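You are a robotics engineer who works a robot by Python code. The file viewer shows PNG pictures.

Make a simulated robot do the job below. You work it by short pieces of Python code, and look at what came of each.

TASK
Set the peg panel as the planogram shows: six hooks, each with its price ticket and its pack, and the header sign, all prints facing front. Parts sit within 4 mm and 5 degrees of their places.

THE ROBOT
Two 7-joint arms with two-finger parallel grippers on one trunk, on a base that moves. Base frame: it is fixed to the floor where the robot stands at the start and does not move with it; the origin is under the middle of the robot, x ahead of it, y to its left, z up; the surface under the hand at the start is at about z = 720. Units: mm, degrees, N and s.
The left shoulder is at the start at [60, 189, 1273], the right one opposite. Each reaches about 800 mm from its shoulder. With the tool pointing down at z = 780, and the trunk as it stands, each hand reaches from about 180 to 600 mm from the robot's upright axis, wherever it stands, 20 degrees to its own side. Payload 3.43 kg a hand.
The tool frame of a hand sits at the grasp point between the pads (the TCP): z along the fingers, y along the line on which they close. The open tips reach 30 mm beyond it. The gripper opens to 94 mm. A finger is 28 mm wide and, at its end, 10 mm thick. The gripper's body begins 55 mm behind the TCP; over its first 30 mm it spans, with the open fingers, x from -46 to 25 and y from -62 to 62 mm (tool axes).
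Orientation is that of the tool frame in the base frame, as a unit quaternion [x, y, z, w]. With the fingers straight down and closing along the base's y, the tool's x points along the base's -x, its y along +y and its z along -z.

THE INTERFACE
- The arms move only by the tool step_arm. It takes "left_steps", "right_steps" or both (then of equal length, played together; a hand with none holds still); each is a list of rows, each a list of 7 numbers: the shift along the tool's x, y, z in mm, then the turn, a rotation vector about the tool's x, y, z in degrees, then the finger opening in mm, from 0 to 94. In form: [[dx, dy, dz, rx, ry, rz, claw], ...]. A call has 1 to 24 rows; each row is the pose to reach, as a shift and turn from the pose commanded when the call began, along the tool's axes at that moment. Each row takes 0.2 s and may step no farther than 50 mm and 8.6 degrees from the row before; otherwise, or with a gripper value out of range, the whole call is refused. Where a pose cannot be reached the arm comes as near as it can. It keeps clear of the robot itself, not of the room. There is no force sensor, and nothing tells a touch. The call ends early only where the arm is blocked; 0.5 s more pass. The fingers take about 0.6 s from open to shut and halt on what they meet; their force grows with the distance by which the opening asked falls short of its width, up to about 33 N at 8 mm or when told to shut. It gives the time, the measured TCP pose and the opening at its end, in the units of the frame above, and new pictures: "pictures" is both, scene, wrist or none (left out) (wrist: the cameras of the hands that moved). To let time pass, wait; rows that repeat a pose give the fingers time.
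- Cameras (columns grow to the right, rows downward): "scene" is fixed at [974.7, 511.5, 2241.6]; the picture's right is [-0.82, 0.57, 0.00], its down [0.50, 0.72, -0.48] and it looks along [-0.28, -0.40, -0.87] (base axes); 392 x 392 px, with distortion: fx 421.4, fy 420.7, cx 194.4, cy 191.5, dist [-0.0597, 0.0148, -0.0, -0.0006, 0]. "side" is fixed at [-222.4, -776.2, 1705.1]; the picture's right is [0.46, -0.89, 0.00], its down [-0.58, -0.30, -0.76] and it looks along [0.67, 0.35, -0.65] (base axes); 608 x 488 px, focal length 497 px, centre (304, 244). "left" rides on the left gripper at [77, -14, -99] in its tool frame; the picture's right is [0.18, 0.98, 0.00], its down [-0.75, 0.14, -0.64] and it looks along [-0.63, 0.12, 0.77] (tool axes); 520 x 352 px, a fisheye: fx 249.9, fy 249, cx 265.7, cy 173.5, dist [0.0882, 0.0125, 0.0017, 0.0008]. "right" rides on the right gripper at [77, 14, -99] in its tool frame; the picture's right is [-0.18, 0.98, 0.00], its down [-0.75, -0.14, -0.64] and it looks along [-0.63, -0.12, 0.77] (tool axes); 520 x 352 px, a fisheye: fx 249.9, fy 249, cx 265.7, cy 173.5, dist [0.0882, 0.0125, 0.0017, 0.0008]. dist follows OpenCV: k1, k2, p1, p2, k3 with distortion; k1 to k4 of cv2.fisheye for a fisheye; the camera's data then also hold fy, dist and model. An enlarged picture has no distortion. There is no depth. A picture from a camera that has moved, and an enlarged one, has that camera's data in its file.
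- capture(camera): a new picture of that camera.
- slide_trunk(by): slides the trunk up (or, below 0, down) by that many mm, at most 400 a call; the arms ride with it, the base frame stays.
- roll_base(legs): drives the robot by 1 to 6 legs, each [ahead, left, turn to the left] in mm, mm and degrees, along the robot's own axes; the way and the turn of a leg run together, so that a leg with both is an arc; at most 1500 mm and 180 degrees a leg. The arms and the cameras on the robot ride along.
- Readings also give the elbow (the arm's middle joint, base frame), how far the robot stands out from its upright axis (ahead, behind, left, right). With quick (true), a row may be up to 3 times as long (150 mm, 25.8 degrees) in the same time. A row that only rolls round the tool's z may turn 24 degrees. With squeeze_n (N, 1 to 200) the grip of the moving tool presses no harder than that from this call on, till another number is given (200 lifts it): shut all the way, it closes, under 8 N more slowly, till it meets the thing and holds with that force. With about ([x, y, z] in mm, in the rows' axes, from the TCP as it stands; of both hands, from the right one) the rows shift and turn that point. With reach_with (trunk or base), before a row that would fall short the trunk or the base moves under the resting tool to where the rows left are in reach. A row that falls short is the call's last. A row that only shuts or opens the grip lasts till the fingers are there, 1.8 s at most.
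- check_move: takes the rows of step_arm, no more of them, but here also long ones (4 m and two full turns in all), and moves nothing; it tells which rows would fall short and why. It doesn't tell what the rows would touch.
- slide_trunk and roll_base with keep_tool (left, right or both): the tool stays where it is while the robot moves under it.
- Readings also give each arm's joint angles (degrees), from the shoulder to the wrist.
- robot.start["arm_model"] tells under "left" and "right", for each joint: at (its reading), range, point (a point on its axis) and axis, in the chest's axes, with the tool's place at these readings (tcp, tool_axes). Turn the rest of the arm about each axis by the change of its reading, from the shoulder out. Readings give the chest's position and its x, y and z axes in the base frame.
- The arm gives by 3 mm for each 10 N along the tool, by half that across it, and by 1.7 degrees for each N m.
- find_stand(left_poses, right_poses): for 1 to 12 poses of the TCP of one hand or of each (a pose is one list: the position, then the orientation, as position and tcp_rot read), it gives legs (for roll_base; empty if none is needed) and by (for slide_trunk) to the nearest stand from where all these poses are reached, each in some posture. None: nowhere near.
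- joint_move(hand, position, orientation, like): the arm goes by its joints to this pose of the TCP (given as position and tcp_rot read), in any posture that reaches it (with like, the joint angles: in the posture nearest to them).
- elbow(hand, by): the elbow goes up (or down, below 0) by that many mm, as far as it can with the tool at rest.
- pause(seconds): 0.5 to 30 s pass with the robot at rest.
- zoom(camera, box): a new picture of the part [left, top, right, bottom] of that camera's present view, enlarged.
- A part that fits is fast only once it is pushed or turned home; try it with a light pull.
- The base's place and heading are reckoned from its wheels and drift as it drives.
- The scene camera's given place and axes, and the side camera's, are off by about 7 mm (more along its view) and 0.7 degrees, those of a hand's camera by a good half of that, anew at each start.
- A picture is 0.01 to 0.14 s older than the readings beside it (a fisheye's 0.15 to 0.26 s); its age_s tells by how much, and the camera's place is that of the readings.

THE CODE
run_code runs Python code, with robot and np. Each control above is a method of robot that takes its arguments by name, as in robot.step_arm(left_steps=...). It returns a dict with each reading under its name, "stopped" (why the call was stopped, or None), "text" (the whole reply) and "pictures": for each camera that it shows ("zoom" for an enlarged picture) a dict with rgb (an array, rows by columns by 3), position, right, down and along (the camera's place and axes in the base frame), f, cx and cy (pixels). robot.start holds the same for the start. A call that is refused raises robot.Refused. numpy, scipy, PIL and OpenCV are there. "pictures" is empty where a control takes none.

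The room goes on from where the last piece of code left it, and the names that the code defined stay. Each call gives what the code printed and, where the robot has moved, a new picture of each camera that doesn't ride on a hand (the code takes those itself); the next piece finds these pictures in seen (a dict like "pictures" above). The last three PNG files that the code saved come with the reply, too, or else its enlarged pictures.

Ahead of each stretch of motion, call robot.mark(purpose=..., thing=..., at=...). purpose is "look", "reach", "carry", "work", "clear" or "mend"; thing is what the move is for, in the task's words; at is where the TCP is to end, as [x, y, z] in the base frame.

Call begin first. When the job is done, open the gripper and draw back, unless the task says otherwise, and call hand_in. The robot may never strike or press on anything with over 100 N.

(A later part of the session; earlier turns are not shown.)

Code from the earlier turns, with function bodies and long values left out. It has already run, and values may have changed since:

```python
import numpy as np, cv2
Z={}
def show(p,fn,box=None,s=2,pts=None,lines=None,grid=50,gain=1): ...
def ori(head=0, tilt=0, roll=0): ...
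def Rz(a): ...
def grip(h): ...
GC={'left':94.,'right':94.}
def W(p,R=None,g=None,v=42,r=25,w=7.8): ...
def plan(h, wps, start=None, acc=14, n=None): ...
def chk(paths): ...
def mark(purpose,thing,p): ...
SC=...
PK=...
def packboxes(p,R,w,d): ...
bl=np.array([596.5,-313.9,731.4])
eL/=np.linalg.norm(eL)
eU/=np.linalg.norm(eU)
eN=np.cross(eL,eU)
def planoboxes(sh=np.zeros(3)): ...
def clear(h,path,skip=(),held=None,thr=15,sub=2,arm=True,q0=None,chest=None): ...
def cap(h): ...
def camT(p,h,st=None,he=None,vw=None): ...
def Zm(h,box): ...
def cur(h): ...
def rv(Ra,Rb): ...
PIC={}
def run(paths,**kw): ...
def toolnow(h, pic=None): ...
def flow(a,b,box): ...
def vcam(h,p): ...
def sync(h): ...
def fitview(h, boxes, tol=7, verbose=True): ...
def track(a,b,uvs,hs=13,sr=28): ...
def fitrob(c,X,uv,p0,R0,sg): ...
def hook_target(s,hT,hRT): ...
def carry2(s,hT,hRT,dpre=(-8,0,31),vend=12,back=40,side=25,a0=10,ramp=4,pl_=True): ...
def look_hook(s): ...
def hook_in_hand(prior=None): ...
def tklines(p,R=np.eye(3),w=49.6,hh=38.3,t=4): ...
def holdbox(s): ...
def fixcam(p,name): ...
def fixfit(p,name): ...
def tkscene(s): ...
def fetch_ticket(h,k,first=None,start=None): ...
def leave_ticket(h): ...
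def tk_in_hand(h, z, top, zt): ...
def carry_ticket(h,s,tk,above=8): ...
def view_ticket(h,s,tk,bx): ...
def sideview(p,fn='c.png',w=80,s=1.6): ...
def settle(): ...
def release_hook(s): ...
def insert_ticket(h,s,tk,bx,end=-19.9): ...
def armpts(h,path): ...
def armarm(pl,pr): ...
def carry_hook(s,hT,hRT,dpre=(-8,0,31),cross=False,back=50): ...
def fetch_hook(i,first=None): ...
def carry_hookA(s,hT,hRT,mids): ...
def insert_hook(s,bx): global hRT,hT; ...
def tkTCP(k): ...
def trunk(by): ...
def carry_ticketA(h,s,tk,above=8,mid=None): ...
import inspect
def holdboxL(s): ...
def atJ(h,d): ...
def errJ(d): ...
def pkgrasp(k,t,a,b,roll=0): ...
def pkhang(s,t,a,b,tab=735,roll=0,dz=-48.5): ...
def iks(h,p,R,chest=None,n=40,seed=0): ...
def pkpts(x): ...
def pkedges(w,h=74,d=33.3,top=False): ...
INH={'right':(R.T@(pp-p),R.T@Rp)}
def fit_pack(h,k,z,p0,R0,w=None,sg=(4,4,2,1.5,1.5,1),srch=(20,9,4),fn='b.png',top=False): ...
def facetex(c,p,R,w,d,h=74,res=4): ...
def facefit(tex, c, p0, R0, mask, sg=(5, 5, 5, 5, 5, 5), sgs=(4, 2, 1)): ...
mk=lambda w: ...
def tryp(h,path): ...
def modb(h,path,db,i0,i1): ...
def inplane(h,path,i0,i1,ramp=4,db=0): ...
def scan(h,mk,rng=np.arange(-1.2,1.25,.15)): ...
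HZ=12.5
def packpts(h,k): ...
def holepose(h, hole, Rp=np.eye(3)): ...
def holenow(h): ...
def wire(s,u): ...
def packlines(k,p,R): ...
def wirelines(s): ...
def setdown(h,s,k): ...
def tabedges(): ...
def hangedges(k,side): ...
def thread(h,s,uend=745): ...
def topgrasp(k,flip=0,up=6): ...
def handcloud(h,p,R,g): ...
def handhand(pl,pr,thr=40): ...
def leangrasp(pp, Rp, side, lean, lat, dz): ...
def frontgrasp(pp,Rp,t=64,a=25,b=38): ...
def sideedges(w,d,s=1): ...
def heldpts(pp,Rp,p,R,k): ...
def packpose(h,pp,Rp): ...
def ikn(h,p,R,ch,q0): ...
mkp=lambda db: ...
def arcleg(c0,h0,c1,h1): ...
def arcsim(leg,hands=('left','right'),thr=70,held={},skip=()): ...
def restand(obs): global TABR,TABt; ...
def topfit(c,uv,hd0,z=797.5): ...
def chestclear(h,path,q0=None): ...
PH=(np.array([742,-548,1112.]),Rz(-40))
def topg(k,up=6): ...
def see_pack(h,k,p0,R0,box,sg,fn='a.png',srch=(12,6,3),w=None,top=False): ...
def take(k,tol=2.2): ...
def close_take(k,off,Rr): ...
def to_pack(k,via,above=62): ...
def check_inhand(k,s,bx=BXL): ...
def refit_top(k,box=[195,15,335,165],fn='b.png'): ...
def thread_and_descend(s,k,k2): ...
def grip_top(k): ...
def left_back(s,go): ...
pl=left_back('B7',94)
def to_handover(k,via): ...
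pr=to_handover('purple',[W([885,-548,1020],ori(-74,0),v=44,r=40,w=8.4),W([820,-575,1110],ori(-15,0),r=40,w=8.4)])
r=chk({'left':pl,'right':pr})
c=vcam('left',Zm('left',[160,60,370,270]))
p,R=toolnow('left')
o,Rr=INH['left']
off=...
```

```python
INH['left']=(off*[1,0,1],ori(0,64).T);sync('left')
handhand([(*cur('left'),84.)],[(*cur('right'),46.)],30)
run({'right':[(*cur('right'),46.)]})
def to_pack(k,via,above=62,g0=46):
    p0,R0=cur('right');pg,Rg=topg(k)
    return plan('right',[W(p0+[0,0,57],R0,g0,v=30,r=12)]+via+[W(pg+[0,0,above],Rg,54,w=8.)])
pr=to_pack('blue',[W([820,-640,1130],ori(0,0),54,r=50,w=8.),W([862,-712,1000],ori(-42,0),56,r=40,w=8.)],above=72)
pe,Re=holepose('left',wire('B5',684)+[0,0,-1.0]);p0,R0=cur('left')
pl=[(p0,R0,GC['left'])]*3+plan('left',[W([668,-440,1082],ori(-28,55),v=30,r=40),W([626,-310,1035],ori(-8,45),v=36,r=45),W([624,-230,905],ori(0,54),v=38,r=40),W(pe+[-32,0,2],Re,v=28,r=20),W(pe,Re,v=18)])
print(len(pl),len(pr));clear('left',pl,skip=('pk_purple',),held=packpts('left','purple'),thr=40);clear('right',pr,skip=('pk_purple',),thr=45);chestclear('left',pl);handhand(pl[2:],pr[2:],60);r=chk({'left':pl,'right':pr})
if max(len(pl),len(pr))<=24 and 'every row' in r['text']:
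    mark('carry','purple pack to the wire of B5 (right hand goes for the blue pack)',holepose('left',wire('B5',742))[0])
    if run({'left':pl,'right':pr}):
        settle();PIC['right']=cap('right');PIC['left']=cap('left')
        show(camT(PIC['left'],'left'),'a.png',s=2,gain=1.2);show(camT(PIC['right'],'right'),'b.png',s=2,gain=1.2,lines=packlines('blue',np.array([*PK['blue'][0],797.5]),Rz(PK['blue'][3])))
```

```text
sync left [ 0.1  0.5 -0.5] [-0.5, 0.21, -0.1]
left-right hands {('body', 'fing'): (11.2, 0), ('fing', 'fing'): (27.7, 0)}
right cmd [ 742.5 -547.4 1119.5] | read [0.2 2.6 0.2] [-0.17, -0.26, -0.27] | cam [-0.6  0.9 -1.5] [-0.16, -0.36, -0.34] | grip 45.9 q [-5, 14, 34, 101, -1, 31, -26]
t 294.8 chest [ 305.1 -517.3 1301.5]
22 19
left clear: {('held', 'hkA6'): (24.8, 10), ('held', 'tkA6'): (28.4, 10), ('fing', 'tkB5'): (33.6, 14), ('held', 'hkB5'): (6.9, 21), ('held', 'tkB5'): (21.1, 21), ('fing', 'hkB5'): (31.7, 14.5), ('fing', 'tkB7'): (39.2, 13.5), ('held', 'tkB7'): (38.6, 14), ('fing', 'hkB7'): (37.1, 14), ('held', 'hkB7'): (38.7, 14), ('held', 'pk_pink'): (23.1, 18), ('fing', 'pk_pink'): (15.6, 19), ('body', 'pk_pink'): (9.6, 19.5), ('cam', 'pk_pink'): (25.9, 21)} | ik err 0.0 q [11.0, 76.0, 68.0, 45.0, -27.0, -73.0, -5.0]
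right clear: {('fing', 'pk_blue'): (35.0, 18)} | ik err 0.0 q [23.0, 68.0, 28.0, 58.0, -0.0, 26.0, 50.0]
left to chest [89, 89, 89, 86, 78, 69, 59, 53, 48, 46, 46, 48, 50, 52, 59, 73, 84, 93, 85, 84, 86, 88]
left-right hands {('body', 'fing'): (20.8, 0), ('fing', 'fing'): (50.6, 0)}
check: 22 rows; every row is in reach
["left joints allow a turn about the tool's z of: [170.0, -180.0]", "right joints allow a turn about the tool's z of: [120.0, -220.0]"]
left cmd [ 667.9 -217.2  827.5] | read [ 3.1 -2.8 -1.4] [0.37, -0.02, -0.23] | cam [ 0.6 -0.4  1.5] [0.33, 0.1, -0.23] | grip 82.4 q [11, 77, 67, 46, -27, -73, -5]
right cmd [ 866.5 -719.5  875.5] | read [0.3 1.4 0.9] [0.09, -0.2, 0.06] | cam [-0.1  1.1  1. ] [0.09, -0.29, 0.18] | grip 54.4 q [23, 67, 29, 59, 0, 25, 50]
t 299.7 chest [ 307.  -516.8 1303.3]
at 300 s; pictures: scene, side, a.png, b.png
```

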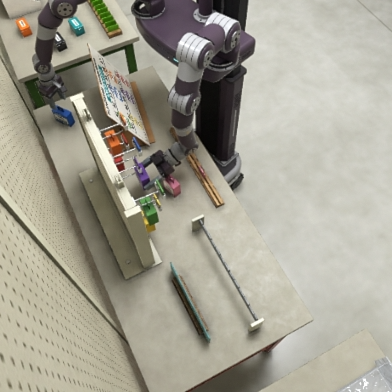

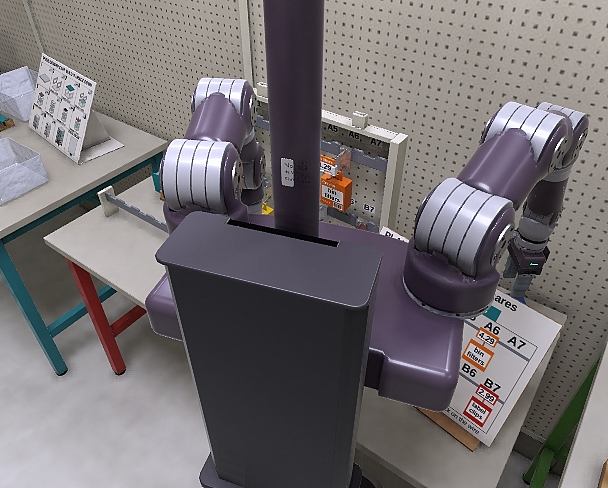

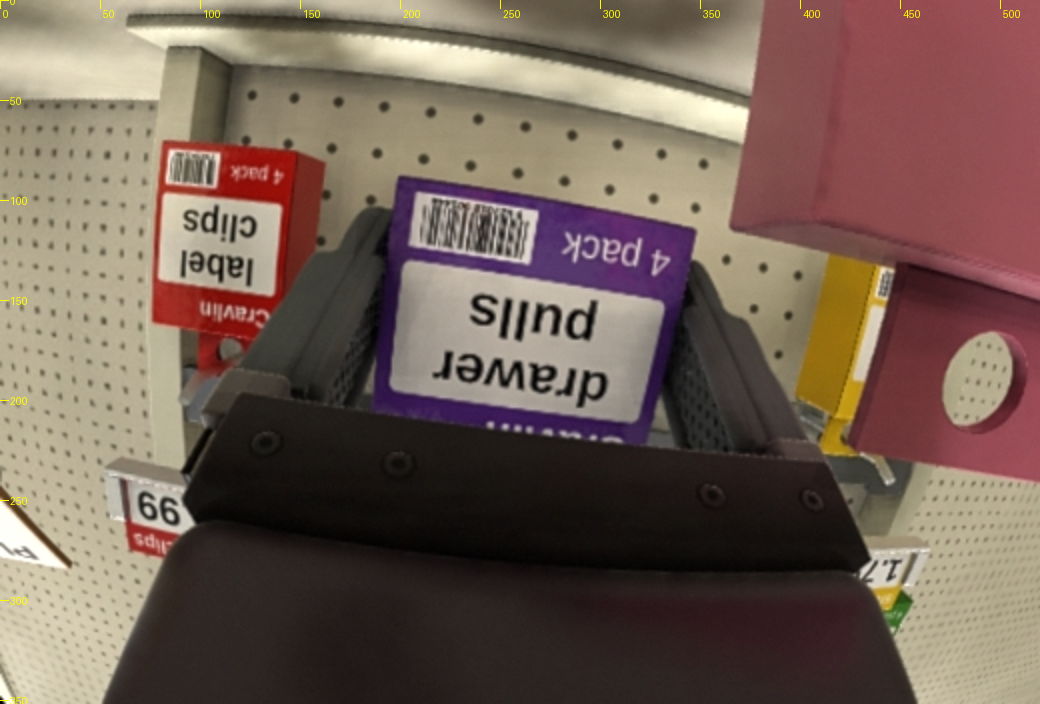

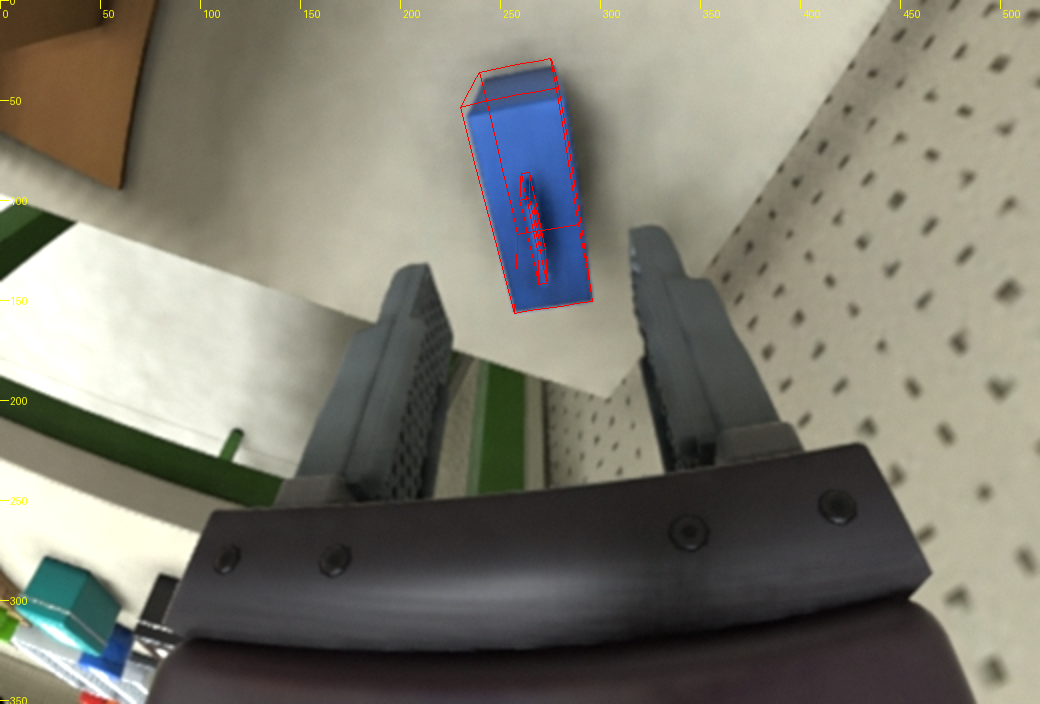

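```python
BX5=[[110,25,260,100],[240,40,380,115],[335,105,410,190]]
fitview('left',BX5);p,R=toolnow('left');o,Rr=INH['left']
pp,Rp,off,Rr2=see_pack('left','purple',p+R@o,R@Rr,[160,60,370,270],(1,1,1,1,1,1),w=77.9,srch=(6,4,3));print('was',o)
INH['left']=((off*[1,0,1]+o)/2,Rr);hn,Rn=holenow('left');print('hole',hn,rv(Rn,np.eye(3)),'tip',wire('B5',705.9))
show(vcam('left',PIC['left']),'a.png',s=2,gain=1.2,lines=packlines('pink',np.array([*PK['pink'][0],797.5]),Rz(PK['pink'][3]))+packlines('red',wire('B7',744.4)+[0,0,-17.5],np.eye(3)))
pl=thread('left','B5',742);clear('left',pl,skip=('pk_purple',),thr=30)
PIC['right']=cap('right');cr=vcam('right',Zm('right',[195,20,340,165]));show(cr,'b.png',s=2,gain=1.2)
```

```text
left dots [15, 12, 7] inl 34 med 0.19 view [0.11, 0.31, -0.82, -0.13, -0.06, 0.04] sd [0.06, 0.18, 0.31] 
   tool [ 668.5 -217.3  828.2] - cmd [ 0.6 -0.1  0.6] [0.2, 0.05, -0.21]
fit [ 686.1 -217.8  868.6] d [1.41, -0.27, -0.37, 0.25, 1.22, -0.08] sd [0.24, 0.08, 0.05, 0.05, 0.18, 0.85] n 180 inl 0.93
pack in tool [-44.1  -0.3  -2. ] turn [0.25, 1.22, -0.08]
was [-43.8  -0.   -3.4]
hole [ 685.4 -217.6  881.3] [0.2, 0.05, -0.21] tip [ 705.9 -217.2  881.9]
sync left [ 0.6 -0.1  0.6] [0.2, 0.05, -0.21]
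left clear: {('body', 'pk_pink'): (16.3, 0), ('cam', 'pk_pink'): (11.5, 3), ('fing', 'pk_pink'): (29.4, 0), ('wrist', 'pk_pink'): (22.3, 4), ('body', 'hkB5'): (9.4, 7), ('body', 'tkB5'): (20.5, 7)} | ik err 0.0 q [5.0, 81.0, 60.0, 41.0, -23.0, -66.0, -1.0]
at 300 s; pictures: a.png, b.png
```

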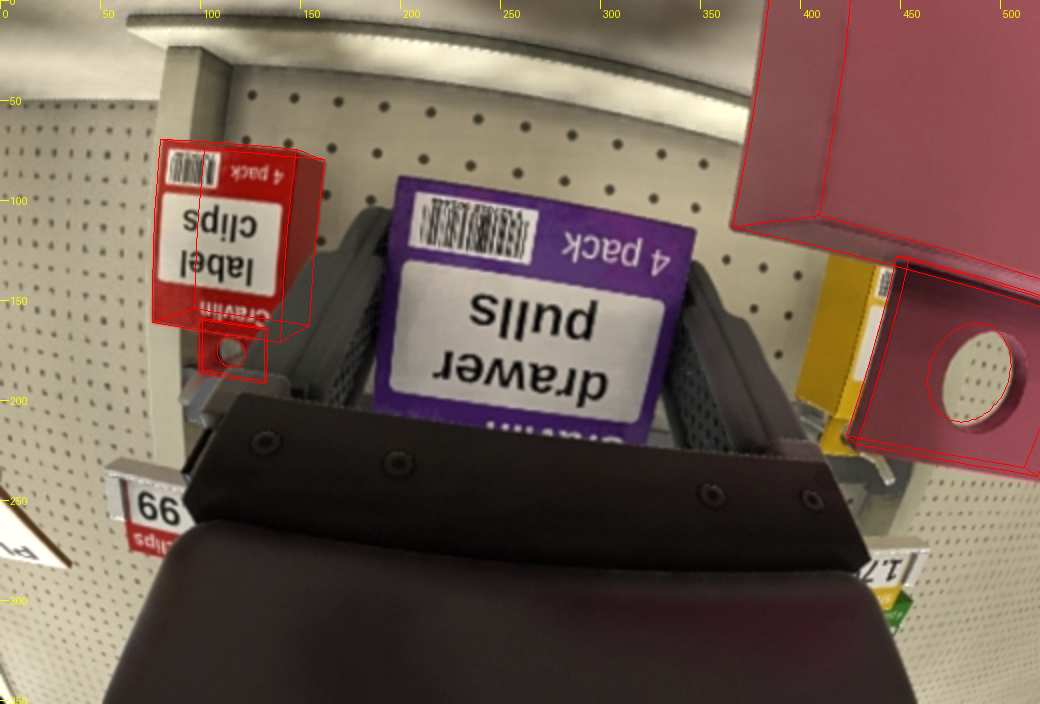

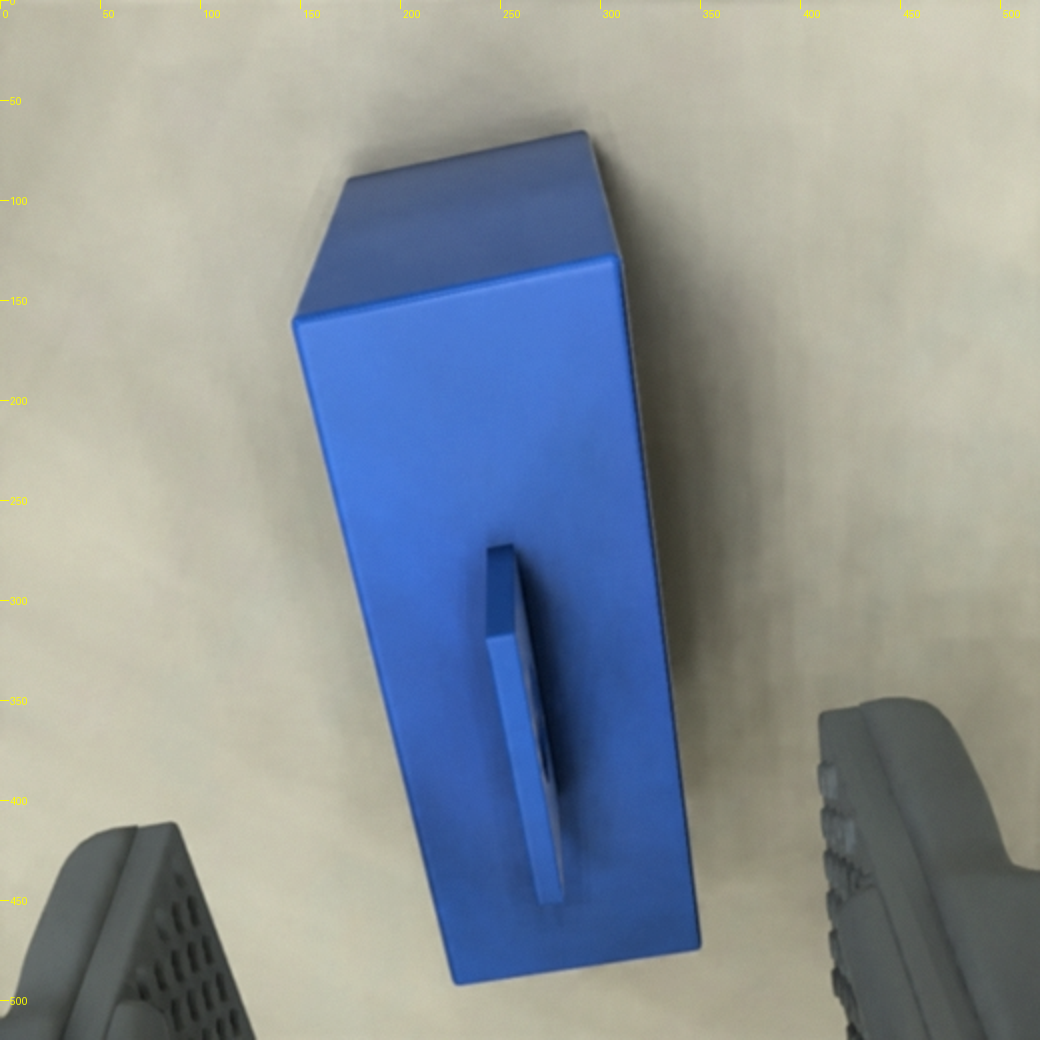

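```python
PK['blue']=topfit(cr,[(145.5,160),(309,126.5),(350.5,474),(227.5,492.5)],-145);PK['blue']=(PK['blue'][0],PK['blue'][1],33.2,PK['blue'][3])
ppr=refit_top('blue',[195,20,340,165]);SC['pk_blue']=packboxes(np.array([*PK['blue'][0],797.5]),Rz(PK['blue'][3]),*PK['blue'][1:3])
def thread_and_descend(s,k,k2,uend=745):
    pl=thread('left',s,uend);clear('left',pl,skip=('pk_'+k,),thr=25);chestclear('left',pl);P={'left':pl}
    if k2:
        pg,Rg=topg(k2);P['right']=plan('right',[W(pg+[0,0,35],Rg,54,v=20,r=0),W(pg,Rg,52,v=12)]);clear('right',P['right'],thr=25)
    if 'every row' in chk(P)['text']: run(P);settle();return True
if thread_and_descend('B5','purple','blue',742):
    fitview('left',[[60,0,230,90],[220,10,400,115],[340,90,470,200]]);hn,Rn=holenow('left');print('hole',hn,'vs wire',hn-wire('B5',hn[0]),rv(Rn,np.eye(3)))
    see_pack('left','purple',hn-Rn@[0,0,HZ],Rn,[160,60,370,270],(1,1,1,1,2,1),w=77.9,srch=(6,4,3))
    zs=Zm('scene',[90,125,170,205]);cs=fixcam(zs,'scene');show(cs,'c.png',s=2.4,lines=wirelines('B5'))
```

```text
centre [ 868.4 -720.5] w 83.5 d 33.1 heading -145.7 res 0.11
fit [ 868.3 -720.6  797.8] d [-0.14, -0.15, 0.31, 0.61, -0.1, -0.09] sd [0.02, 0.03, 0.08, 0.06, 0.04, 0.04] n 309 inl 0.88
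((np.float64(868.2550565795491), np.float64(-720.6479241445326)), np.float64(83.5), 33.2, -145.79614455504577)
sync right [ 0.1 -0.2  1.1] [0.18, -0.13, -0.39]
sync left [ 0. -0.  0.] [-0.0, 0.0, -0.0]
left clear: {('body', 'pk_pink'): (16.3, 0), ('cam', 'pk_pink'): (11.5, 3), ('wrist', 'pk_pink'): (22.3, 4), ('body', 'hkB5'): (9.4, 7), ('body', 'tkB5'): (20.5, 7)} | ik err 0.0 q [5.0, 81.0, 60.0, 41.0, -23.0, -66.0, -1.0]
left to chest [91, 93, 94, 95, 96, 97, 98, 99]
right clear: {('fing', 'pk_blue'): (9.4, 5)} | ik err 0.0 q [23.0, 85.0, 23.0, 46.0, -0.0, 26.0, 51.0]
check: 8 rows; every row is in reach
["left joints allow a turn about the tool's z of: [170.0, -170.0]", "right joints allow a turn about the tool's z of: [120.0, -220.0]"]
left cmd [ 725.2 -217.2  822.1] | read [ 1.4 -1.   0.4] [0.08, -0.29, 0.26] | cam [1.1 0.  0.4] [0.14, -0.28, 0.29] | grip 82.4 q [5, 81, 60, 41, -22, -66, -1]
right cmd [ 868.3 -720.6  803.5] | read [ 0.1  2.3 -0.6] [0.08, 0.05, 0.35] | cam [-0.1  0.  -1.7] [0.02, 0.09, 0.42] | grip 52.5 q [23, 84, 23, 46, 0, 26, 50]
t 302.2 chest [ 307.3 -516.9 1303.3]
left dots [14, 18, 26] inl 56 med 0.14 view [-1.01, -0.71, 0.5, -0.18, 0.02, -0.02] sd [0.05, 0.09, 0.16] 
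   tool [ 725.3 -217.5  822.7] - cmd [ 0.1 -0.3  0.7] [-0.05, -0.27, 0.28]
hole [ 741.9 -217.4  876. ] vs wire [ 0.  -0.2 -0.8] [-0.05, -0.27, 0.28]
fit [ 742.7 -217.6  863.4] d [0.78, -0.23, -0.15, 0.27, 1.08, 0.43] sd [0.23, 0.08, 0.05, 0.05, 0.19, 0.84] n 181 inl 0.92
pack in tool [-44.2  -0.2  -1.9] turn [0.27, 1.08, 0.43]
at 303 s; pictures: scene, side, b.png, a.png, c.png
```

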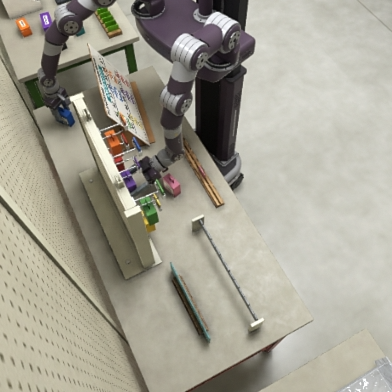

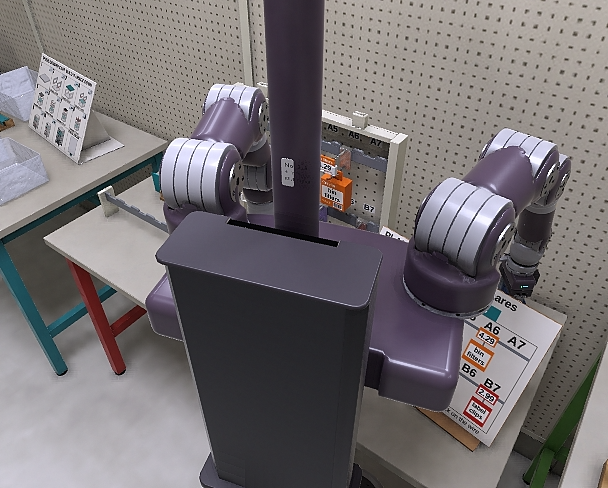

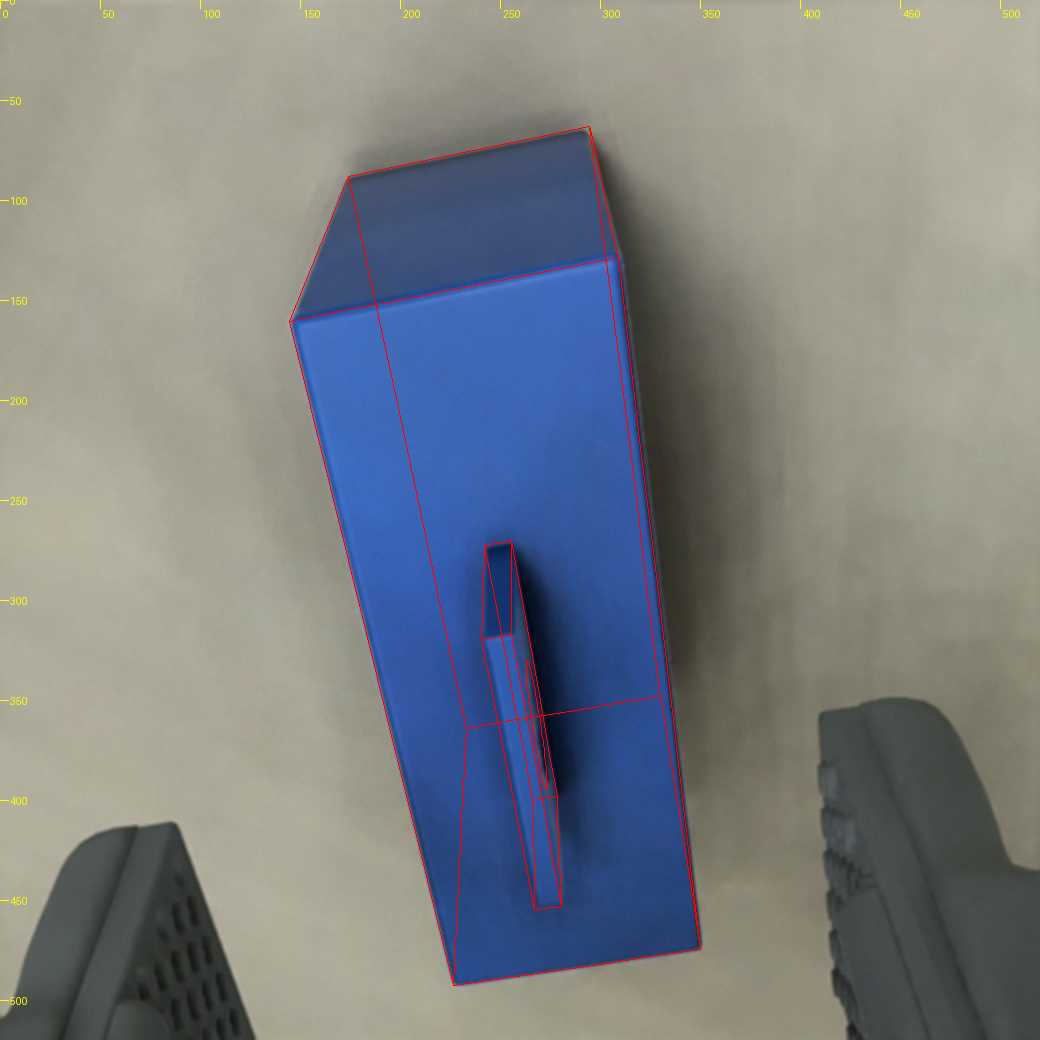

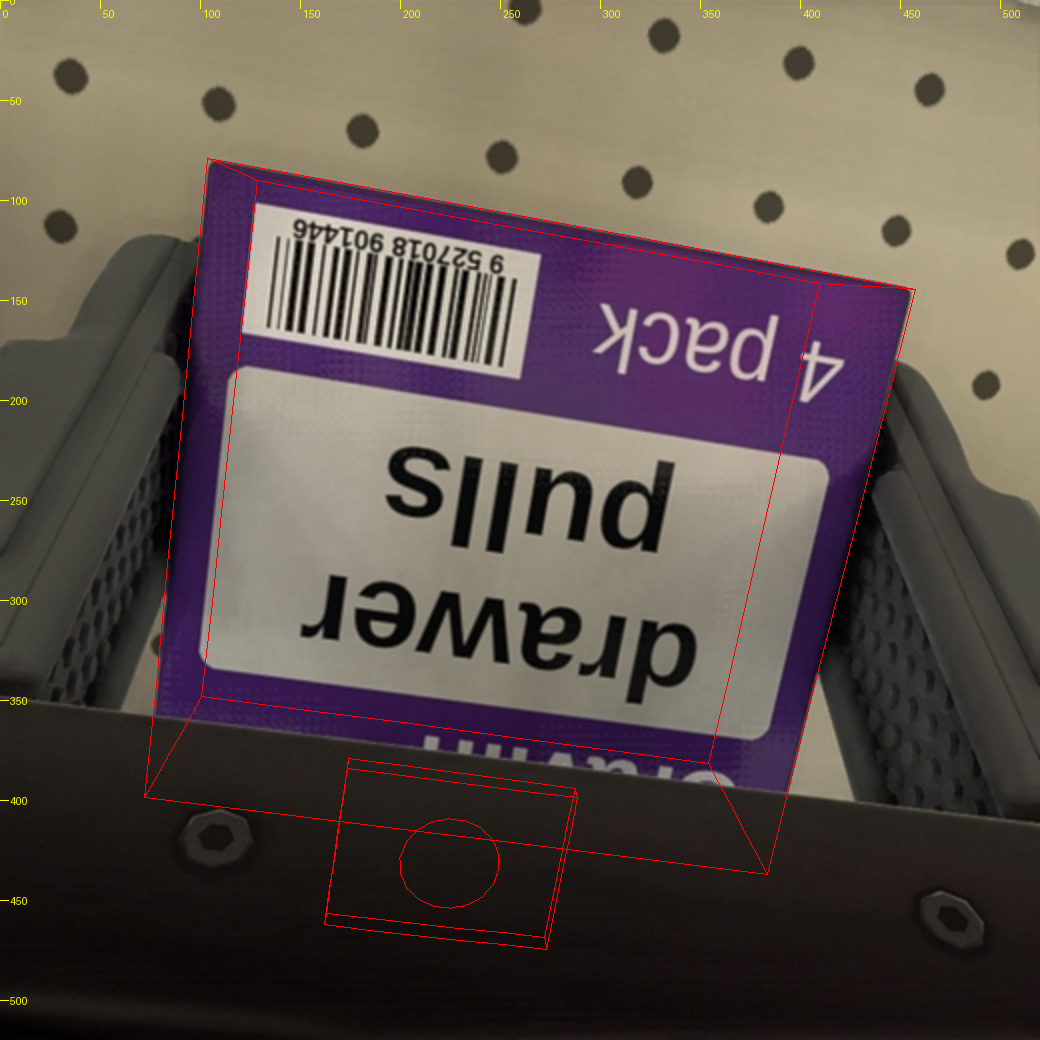

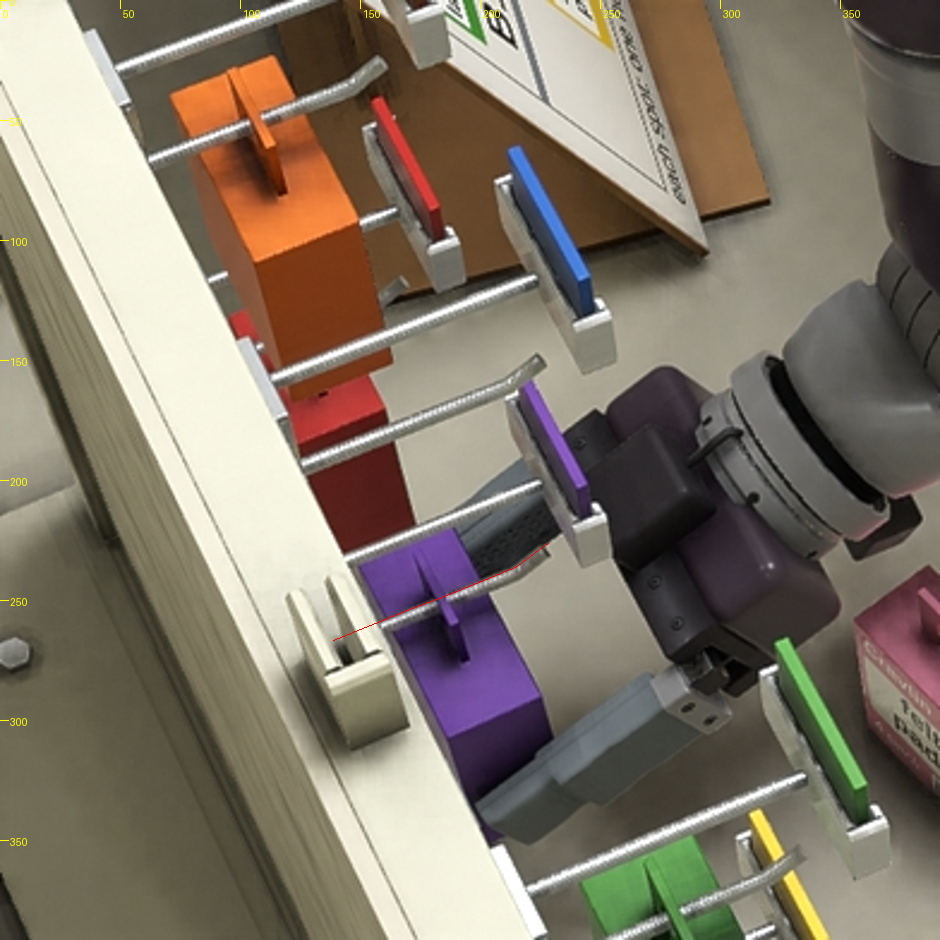

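```python
okr=grip_top('blue')
setdown('left','B5','purple')
if okr: mark('reach','blue pack',cur('right')[0]);run({'right':[(*cur('right'),20.)]},squeeze_n=15)
p0,R0=cur('left');pLg,RLg=frontgrasp(*PH,64,25.5,39);preL=pLg-PH[1][:,0]*60+[0,0,3]
pl=plan('left',[W(p0+[-56,0,2],R0,v=22,r=10),W([640,-245,850],ori(0,60),v=30,r=20),W([624,-280,920],ori(0,50),v=34,r=35),W([626,-330,1035],ori(-8,44),94,v=38,r=45),W(preL,RLg,94,v=34)])
pr=to_handover('blue',[W([862,-705,1000],ori(-35,0),v=44,r=40,w=8.),W([820,-625,1105],ori(10,0),r=40,w=8.)])
print(len(pl),len(pr));clear('left',pl,thr=30);clear('right',pr[2:],skip=('pk_blue',),held=packpts('right','blue'),thr=45);chestclear('left',pl);handhand(pl,pr,80);r=chk({'left':pl,'right':pr})
PIC['left']=cap('left');show(camT(PIC['left'],'left'),'a.png',s=2,gain=1.2,lines=packlines('purple',wire('B5',742)+[0,0,-17.5],np.eye(3)))
```

```text
fit [ 868.3 -721.5  795.7] d [0.07, -0.88, -1.83, 0.06, 0.01, 0.02] sd [0.02, 0.03, 0.08, 0.06, 0.04, 0.05] n 250 inl 0.94
in tool [-0.8 -0.4  6.2]
sync right [-0.   0.  -1.6] [0.02, 0.08, 0.42]
sync left [ 0.1 -0.3  0.7] [-0.05, -0.27, 0.28]
left cmd [ 725.  -217.2  818.7] | read [ 1.5 -0.6  0.5] [0.19, -0.35, -0.35] | cam [ 0.4 -1.5  1. ] [0.29, -0.34, -0.33] | grip 82.4 q [6, 82, 59, 40, -23, -66, -1]
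t 303.1 chest [ 307.3 -517.  1303.4]
left cmd [ 725.  -217.2  818.7] | read [ 0.6 -0.9 -1.3] [0.17, -0.03, -0.35] | cam [ 0.3 -0.5 -0.5] [0.23, -0.18, -0.24] | grip 93.9 q [5, 82, 59, 40, -23, -66, -1]
t 303.7 chest [ 307.3 -516.8 1303.3]
right cmd [ 868.2 -720.6  801.9] | read [-0.2  2.   0.9] [-0.1, -0.09, 0.02] | cam [-0.4 -0.2 -0.3] [-0.1, -0.04, 0.02] | grip 33.0 q [23, 84, 23, 46, 0, 26, 50]
t 305.3 chest [ 307.2 -516.7 1303.4]
17 19
left clear: {('body', 'pk_pink'): (10.6, 2), ('body', 'hkB5'): (17.8, 0), ('body', 'tkB5'): (27.3, 0), ('wrist', 'pk_pink'): (18.7, 0.5), ('cam', 'pk_pink'): (11.5, 0), ('fing', 'pk_purple'): (7.8, 0), ('fing', 'pk_red'): (28.6, 0), ('fing', 'pk_pink'): (23.9, 2.5)} | ik err 0.0 q [-31.0, 15.0, 70.0, 95.0, -26.0, -64.0, -0.0]
right clear: {} | ik err 0.0 q [-4.0, 13.0, 35.0, 101.0, -0.0, 31.0, -28.0]
left to chest [97, 94, 90, 89, 89, 75, 59, 43, 39, 39, 38, 38, 39, 44, 50, 56, 58]
left-right hands {('fing', 'fing'): (47.4, 18), ('body', 'body'): (73.9, 18)}
check: 19 rows; every row is in reach
at 305 s; pictures: scene, side, b.png, a.png
```

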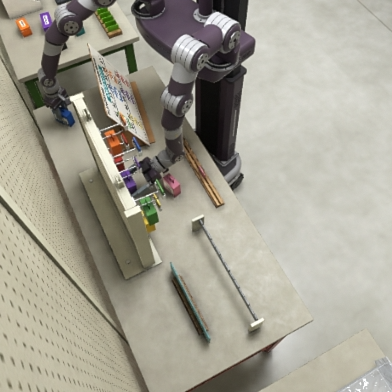

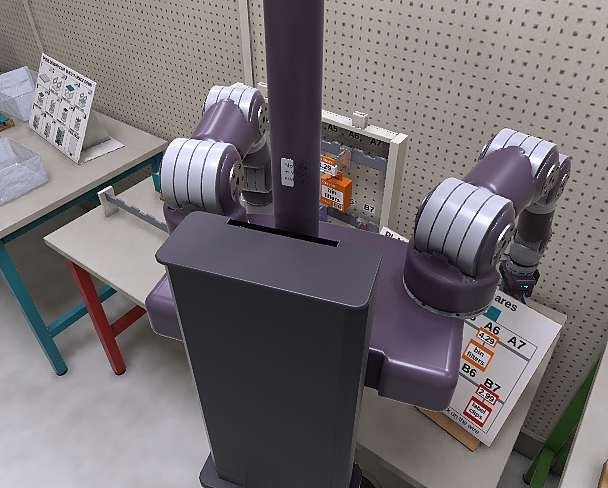

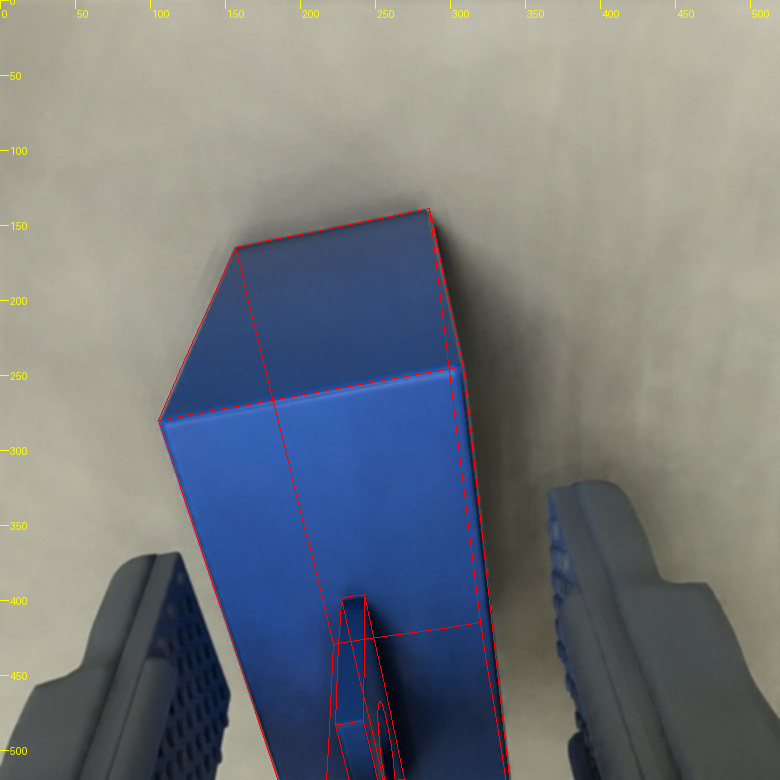

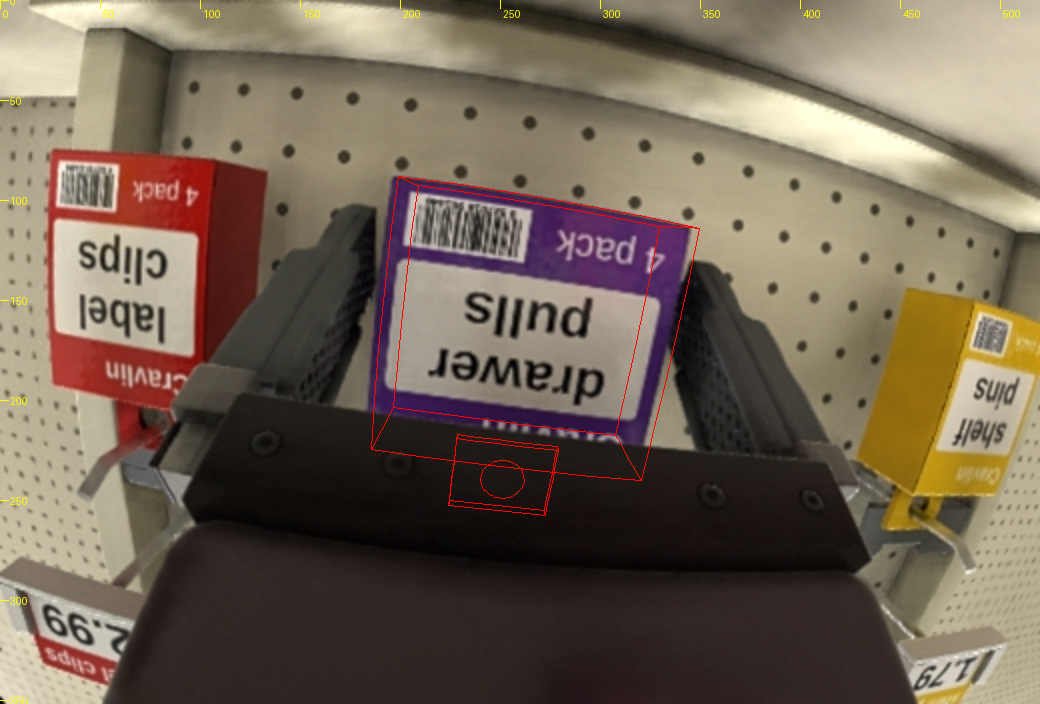

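```python
mark('carry','blue pack to the left hand (left hand draws back from B5)',pr[-1][0])
if run({'left':pl,'right':pr}):
    settle();pp,Rp,off,Rr=see_pack('left','blue',*PH,[175,70,335,230],(2,3,3,1.5,1,1),srch=(8,4,3))
```

```text
["left joints allow a turn about the tool's z of: [180.0, -170.0]", "right joints allow a turn about the tool's z of: [200.0, -140.0]"]
left cmd [ 676.5 -493.  1076. ] | read [-1.1 -1.2 -2. ] [0.05, 0.04, 0.11] | cam [-1.7 -0.7 -0.9] [0.24, 0.15, 0.01] | grip 93.9 q [-32, 15, 72, 94, -26, -64, 0]
right cmd [ 741.5 -548.6 1118.2] | read [-0.2  2.1  1.1] [-0.18, -0.01, -0.27] | cam [-1.5  1.5  0.4] [-0.13, 0.03, -0.17] | grip 33.0 q [-5, 12, 38, 99, -1, 31, -27]
t 309.6 chest [ 305.6 -516.6 1307.6]
fit [ 738.5 -544.5 1111.9] d [-3.48, 3.55, -0.07, -0.4, 0.12, 0.09] sd [0.24, 0.11, 0.06, 0.15, 0.19, 0.74] n 191 inl 1.0
pack in tool [-69.1   2.2  56.8] turn [-0.4, 0.12, 0.09]
at 310 s; pictures: scene, side, a.png
```

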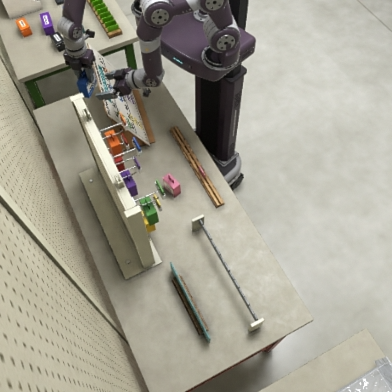

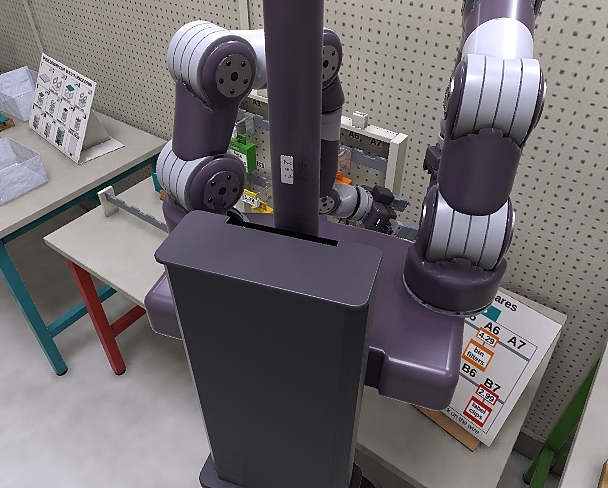

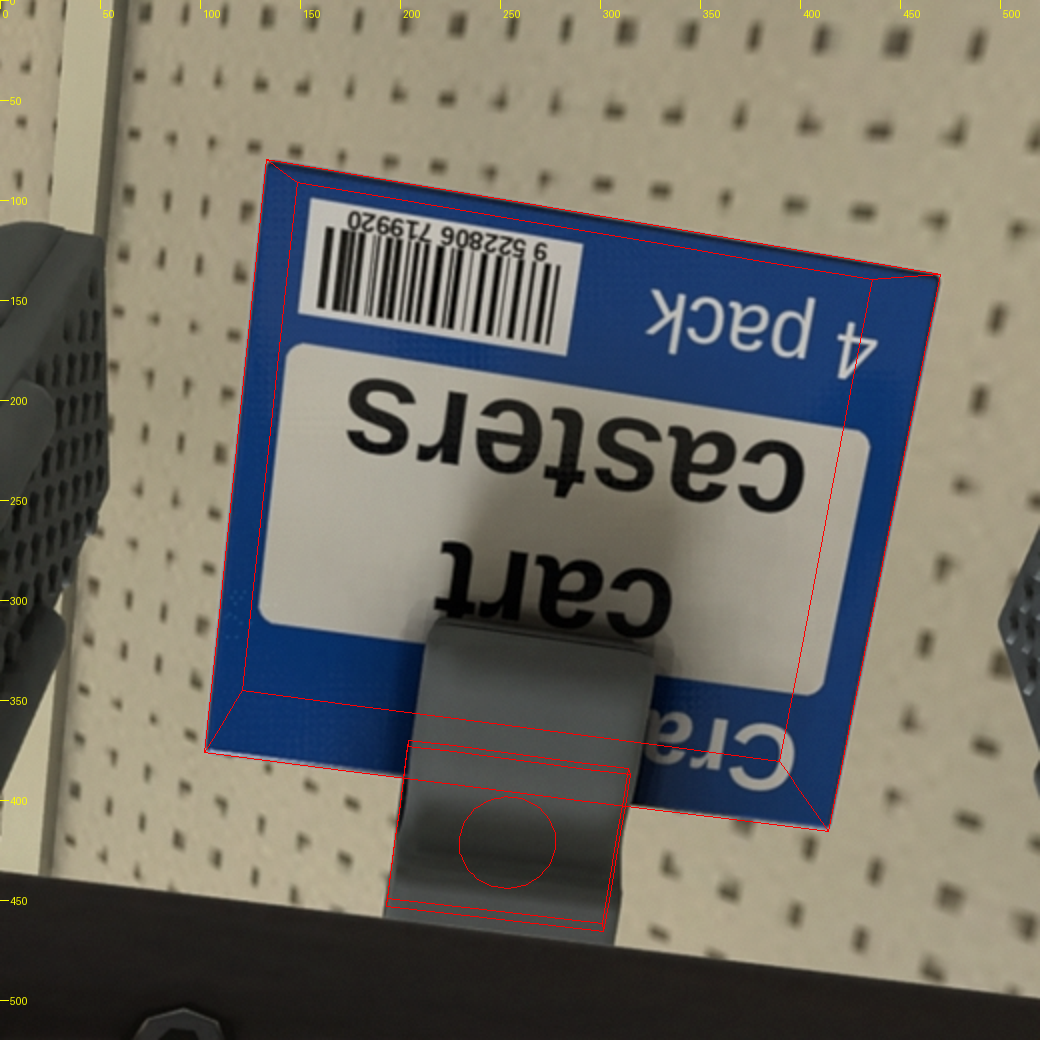

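```python
h='left';sync(h);pg,Rg=frontgrasp(pp,Rp,64,26,39)
pa=plan(h,[W(pg-Rp[:,0]*30,Rg,94,v=18,r=8),W(pg,Rg,94,v=14)])
if 'every row' in chk({h:pa})['text']:
    mark('reach','blue pack, from the right hand',pg)
    if run({h:pa}):
        settle();PIC[h]=cap(h);p,R=toolnow(h)
        pp,Rp,off,Rr=see_pack(h,'blue',p+R@(Rg.T@(pp-pg)),R@Rg.T@Rp,[160,60,370,270],(1.5,2,1.5,1,1,1),srch=(9,5,3))
```

```text
sync left [-1.7 -0.7 -0.9] [0.24, 0.14, 0.01]
check: 5 rows; every row is in reach
left cmd [ 718.5 -528.  1072.9] | read [ 1.1 -0.1 -0.8] [-0.11, -0.18, -0.01] | cam [ 2.2  1.2 -0.7] [-0.04, -0.16, -0.07] | grip 93.9 q [-36, 22, 66, 84, -24, -58, 4]
t 311.3 chest [ 305.9 -516.8 1307.6]
fit [ 741.2 -544.7 1111.3] d [1.13, -1.15, -0.31, 0.13, 0.19, -0.12] sd [0.19, 0.1, 0.05, 0.11, 0.14, 0.71] n 191 inl 0.99
pack in tool [-46.9  -0.2   7.9] turn [0.13, 0.19, -0.12]
at 312 s; pictures: scene, side, a.png
```

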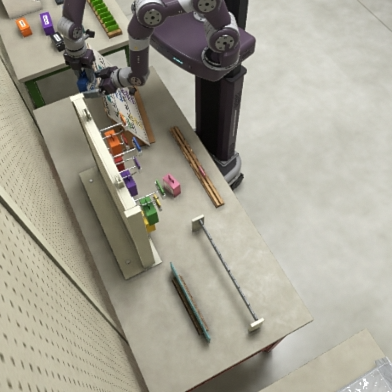

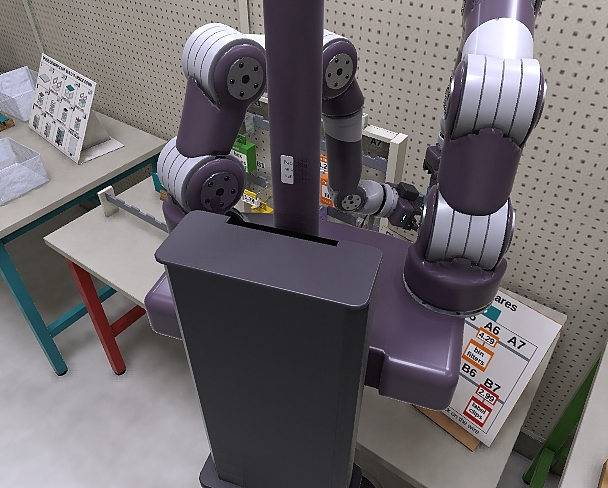

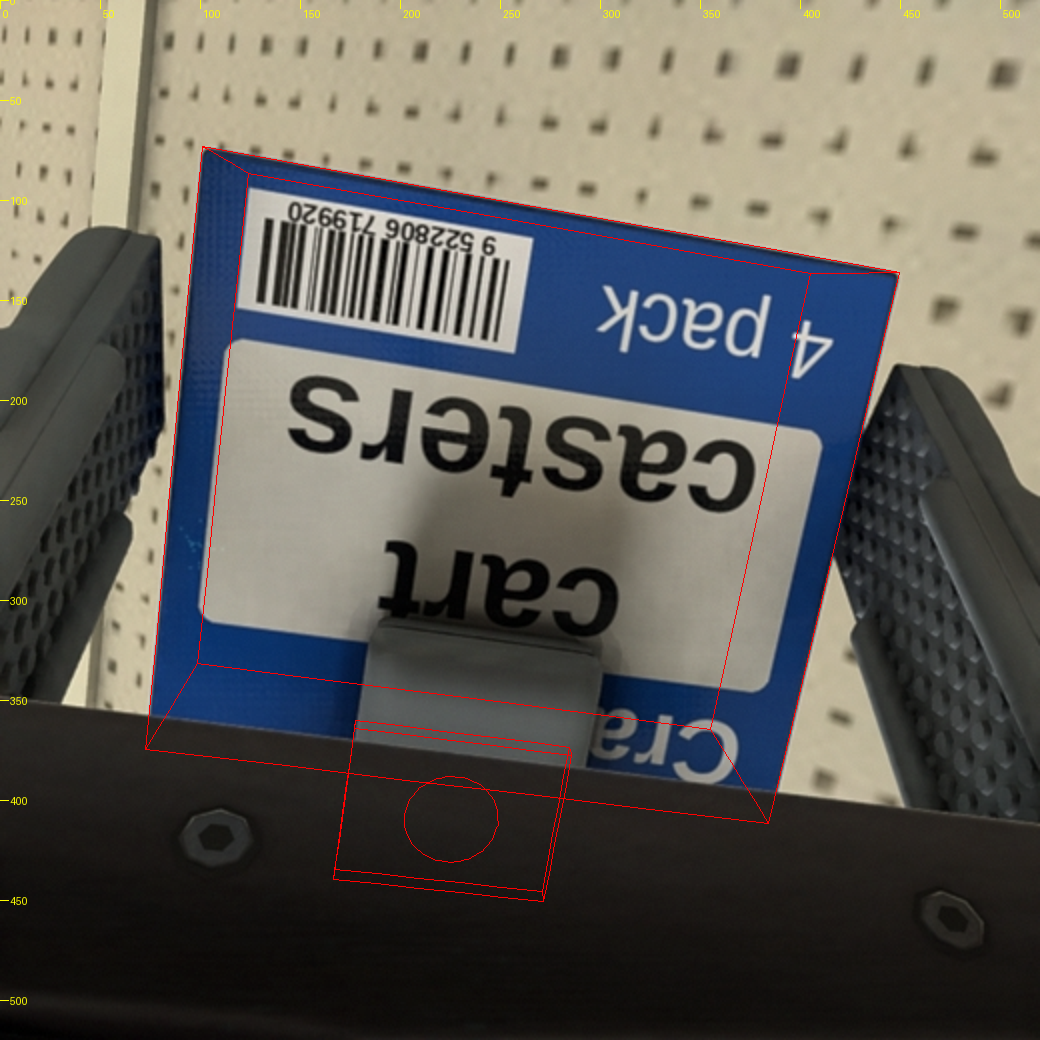

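```python
INH['left']=(off*[1,0,1],ori(0,64).T);run({'left':[(*cur('left'),PK['blue'][1]-12)]},squeeze_n=15)
if abs(grip('left')-83.5)<4: run({'right':[(*cur('right'),46.)]})
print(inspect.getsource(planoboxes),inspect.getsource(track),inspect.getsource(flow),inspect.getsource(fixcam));print(eL,eU,eN,bl,list(Z))
```

```text
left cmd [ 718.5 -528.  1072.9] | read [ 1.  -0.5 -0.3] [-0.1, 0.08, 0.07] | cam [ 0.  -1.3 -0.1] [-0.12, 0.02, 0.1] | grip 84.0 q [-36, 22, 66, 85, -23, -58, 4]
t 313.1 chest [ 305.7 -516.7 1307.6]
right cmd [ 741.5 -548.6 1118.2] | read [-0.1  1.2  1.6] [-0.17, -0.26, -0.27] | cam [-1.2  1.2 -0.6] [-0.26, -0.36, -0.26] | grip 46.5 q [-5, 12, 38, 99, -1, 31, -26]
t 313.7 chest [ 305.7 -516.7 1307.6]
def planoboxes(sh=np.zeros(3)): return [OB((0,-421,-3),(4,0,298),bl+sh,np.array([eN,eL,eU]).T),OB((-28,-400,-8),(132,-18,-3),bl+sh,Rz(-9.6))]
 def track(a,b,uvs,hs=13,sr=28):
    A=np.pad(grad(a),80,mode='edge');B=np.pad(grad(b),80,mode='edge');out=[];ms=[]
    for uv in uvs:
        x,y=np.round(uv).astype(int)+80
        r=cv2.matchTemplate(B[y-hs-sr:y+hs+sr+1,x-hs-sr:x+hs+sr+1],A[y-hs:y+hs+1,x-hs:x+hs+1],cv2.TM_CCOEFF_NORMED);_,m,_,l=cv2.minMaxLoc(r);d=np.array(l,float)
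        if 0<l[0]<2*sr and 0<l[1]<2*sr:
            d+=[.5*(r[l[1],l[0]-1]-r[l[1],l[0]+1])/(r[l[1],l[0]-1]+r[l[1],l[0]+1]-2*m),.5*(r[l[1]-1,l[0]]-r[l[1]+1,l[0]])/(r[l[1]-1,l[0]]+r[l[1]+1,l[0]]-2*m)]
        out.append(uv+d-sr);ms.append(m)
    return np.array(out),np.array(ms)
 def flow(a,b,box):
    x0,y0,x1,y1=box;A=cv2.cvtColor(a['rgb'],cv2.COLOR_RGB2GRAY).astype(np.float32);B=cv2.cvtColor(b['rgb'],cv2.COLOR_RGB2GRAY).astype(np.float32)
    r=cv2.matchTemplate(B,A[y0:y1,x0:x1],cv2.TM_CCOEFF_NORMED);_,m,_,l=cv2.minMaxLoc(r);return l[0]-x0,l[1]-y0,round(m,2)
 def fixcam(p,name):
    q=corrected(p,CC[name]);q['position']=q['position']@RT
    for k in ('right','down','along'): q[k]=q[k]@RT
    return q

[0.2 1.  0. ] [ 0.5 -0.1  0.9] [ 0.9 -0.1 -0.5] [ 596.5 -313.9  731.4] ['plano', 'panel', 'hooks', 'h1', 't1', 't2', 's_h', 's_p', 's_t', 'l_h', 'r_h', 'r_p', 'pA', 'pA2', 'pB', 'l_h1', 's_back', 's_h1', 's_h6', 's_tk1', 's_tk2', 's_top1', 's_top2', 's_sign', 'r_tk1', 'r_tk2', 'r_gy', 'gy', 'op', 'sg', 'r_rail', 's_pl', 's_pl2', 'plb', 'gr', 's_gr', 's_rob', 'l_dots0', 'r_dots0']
at 314 s; pictures: scene, side
```

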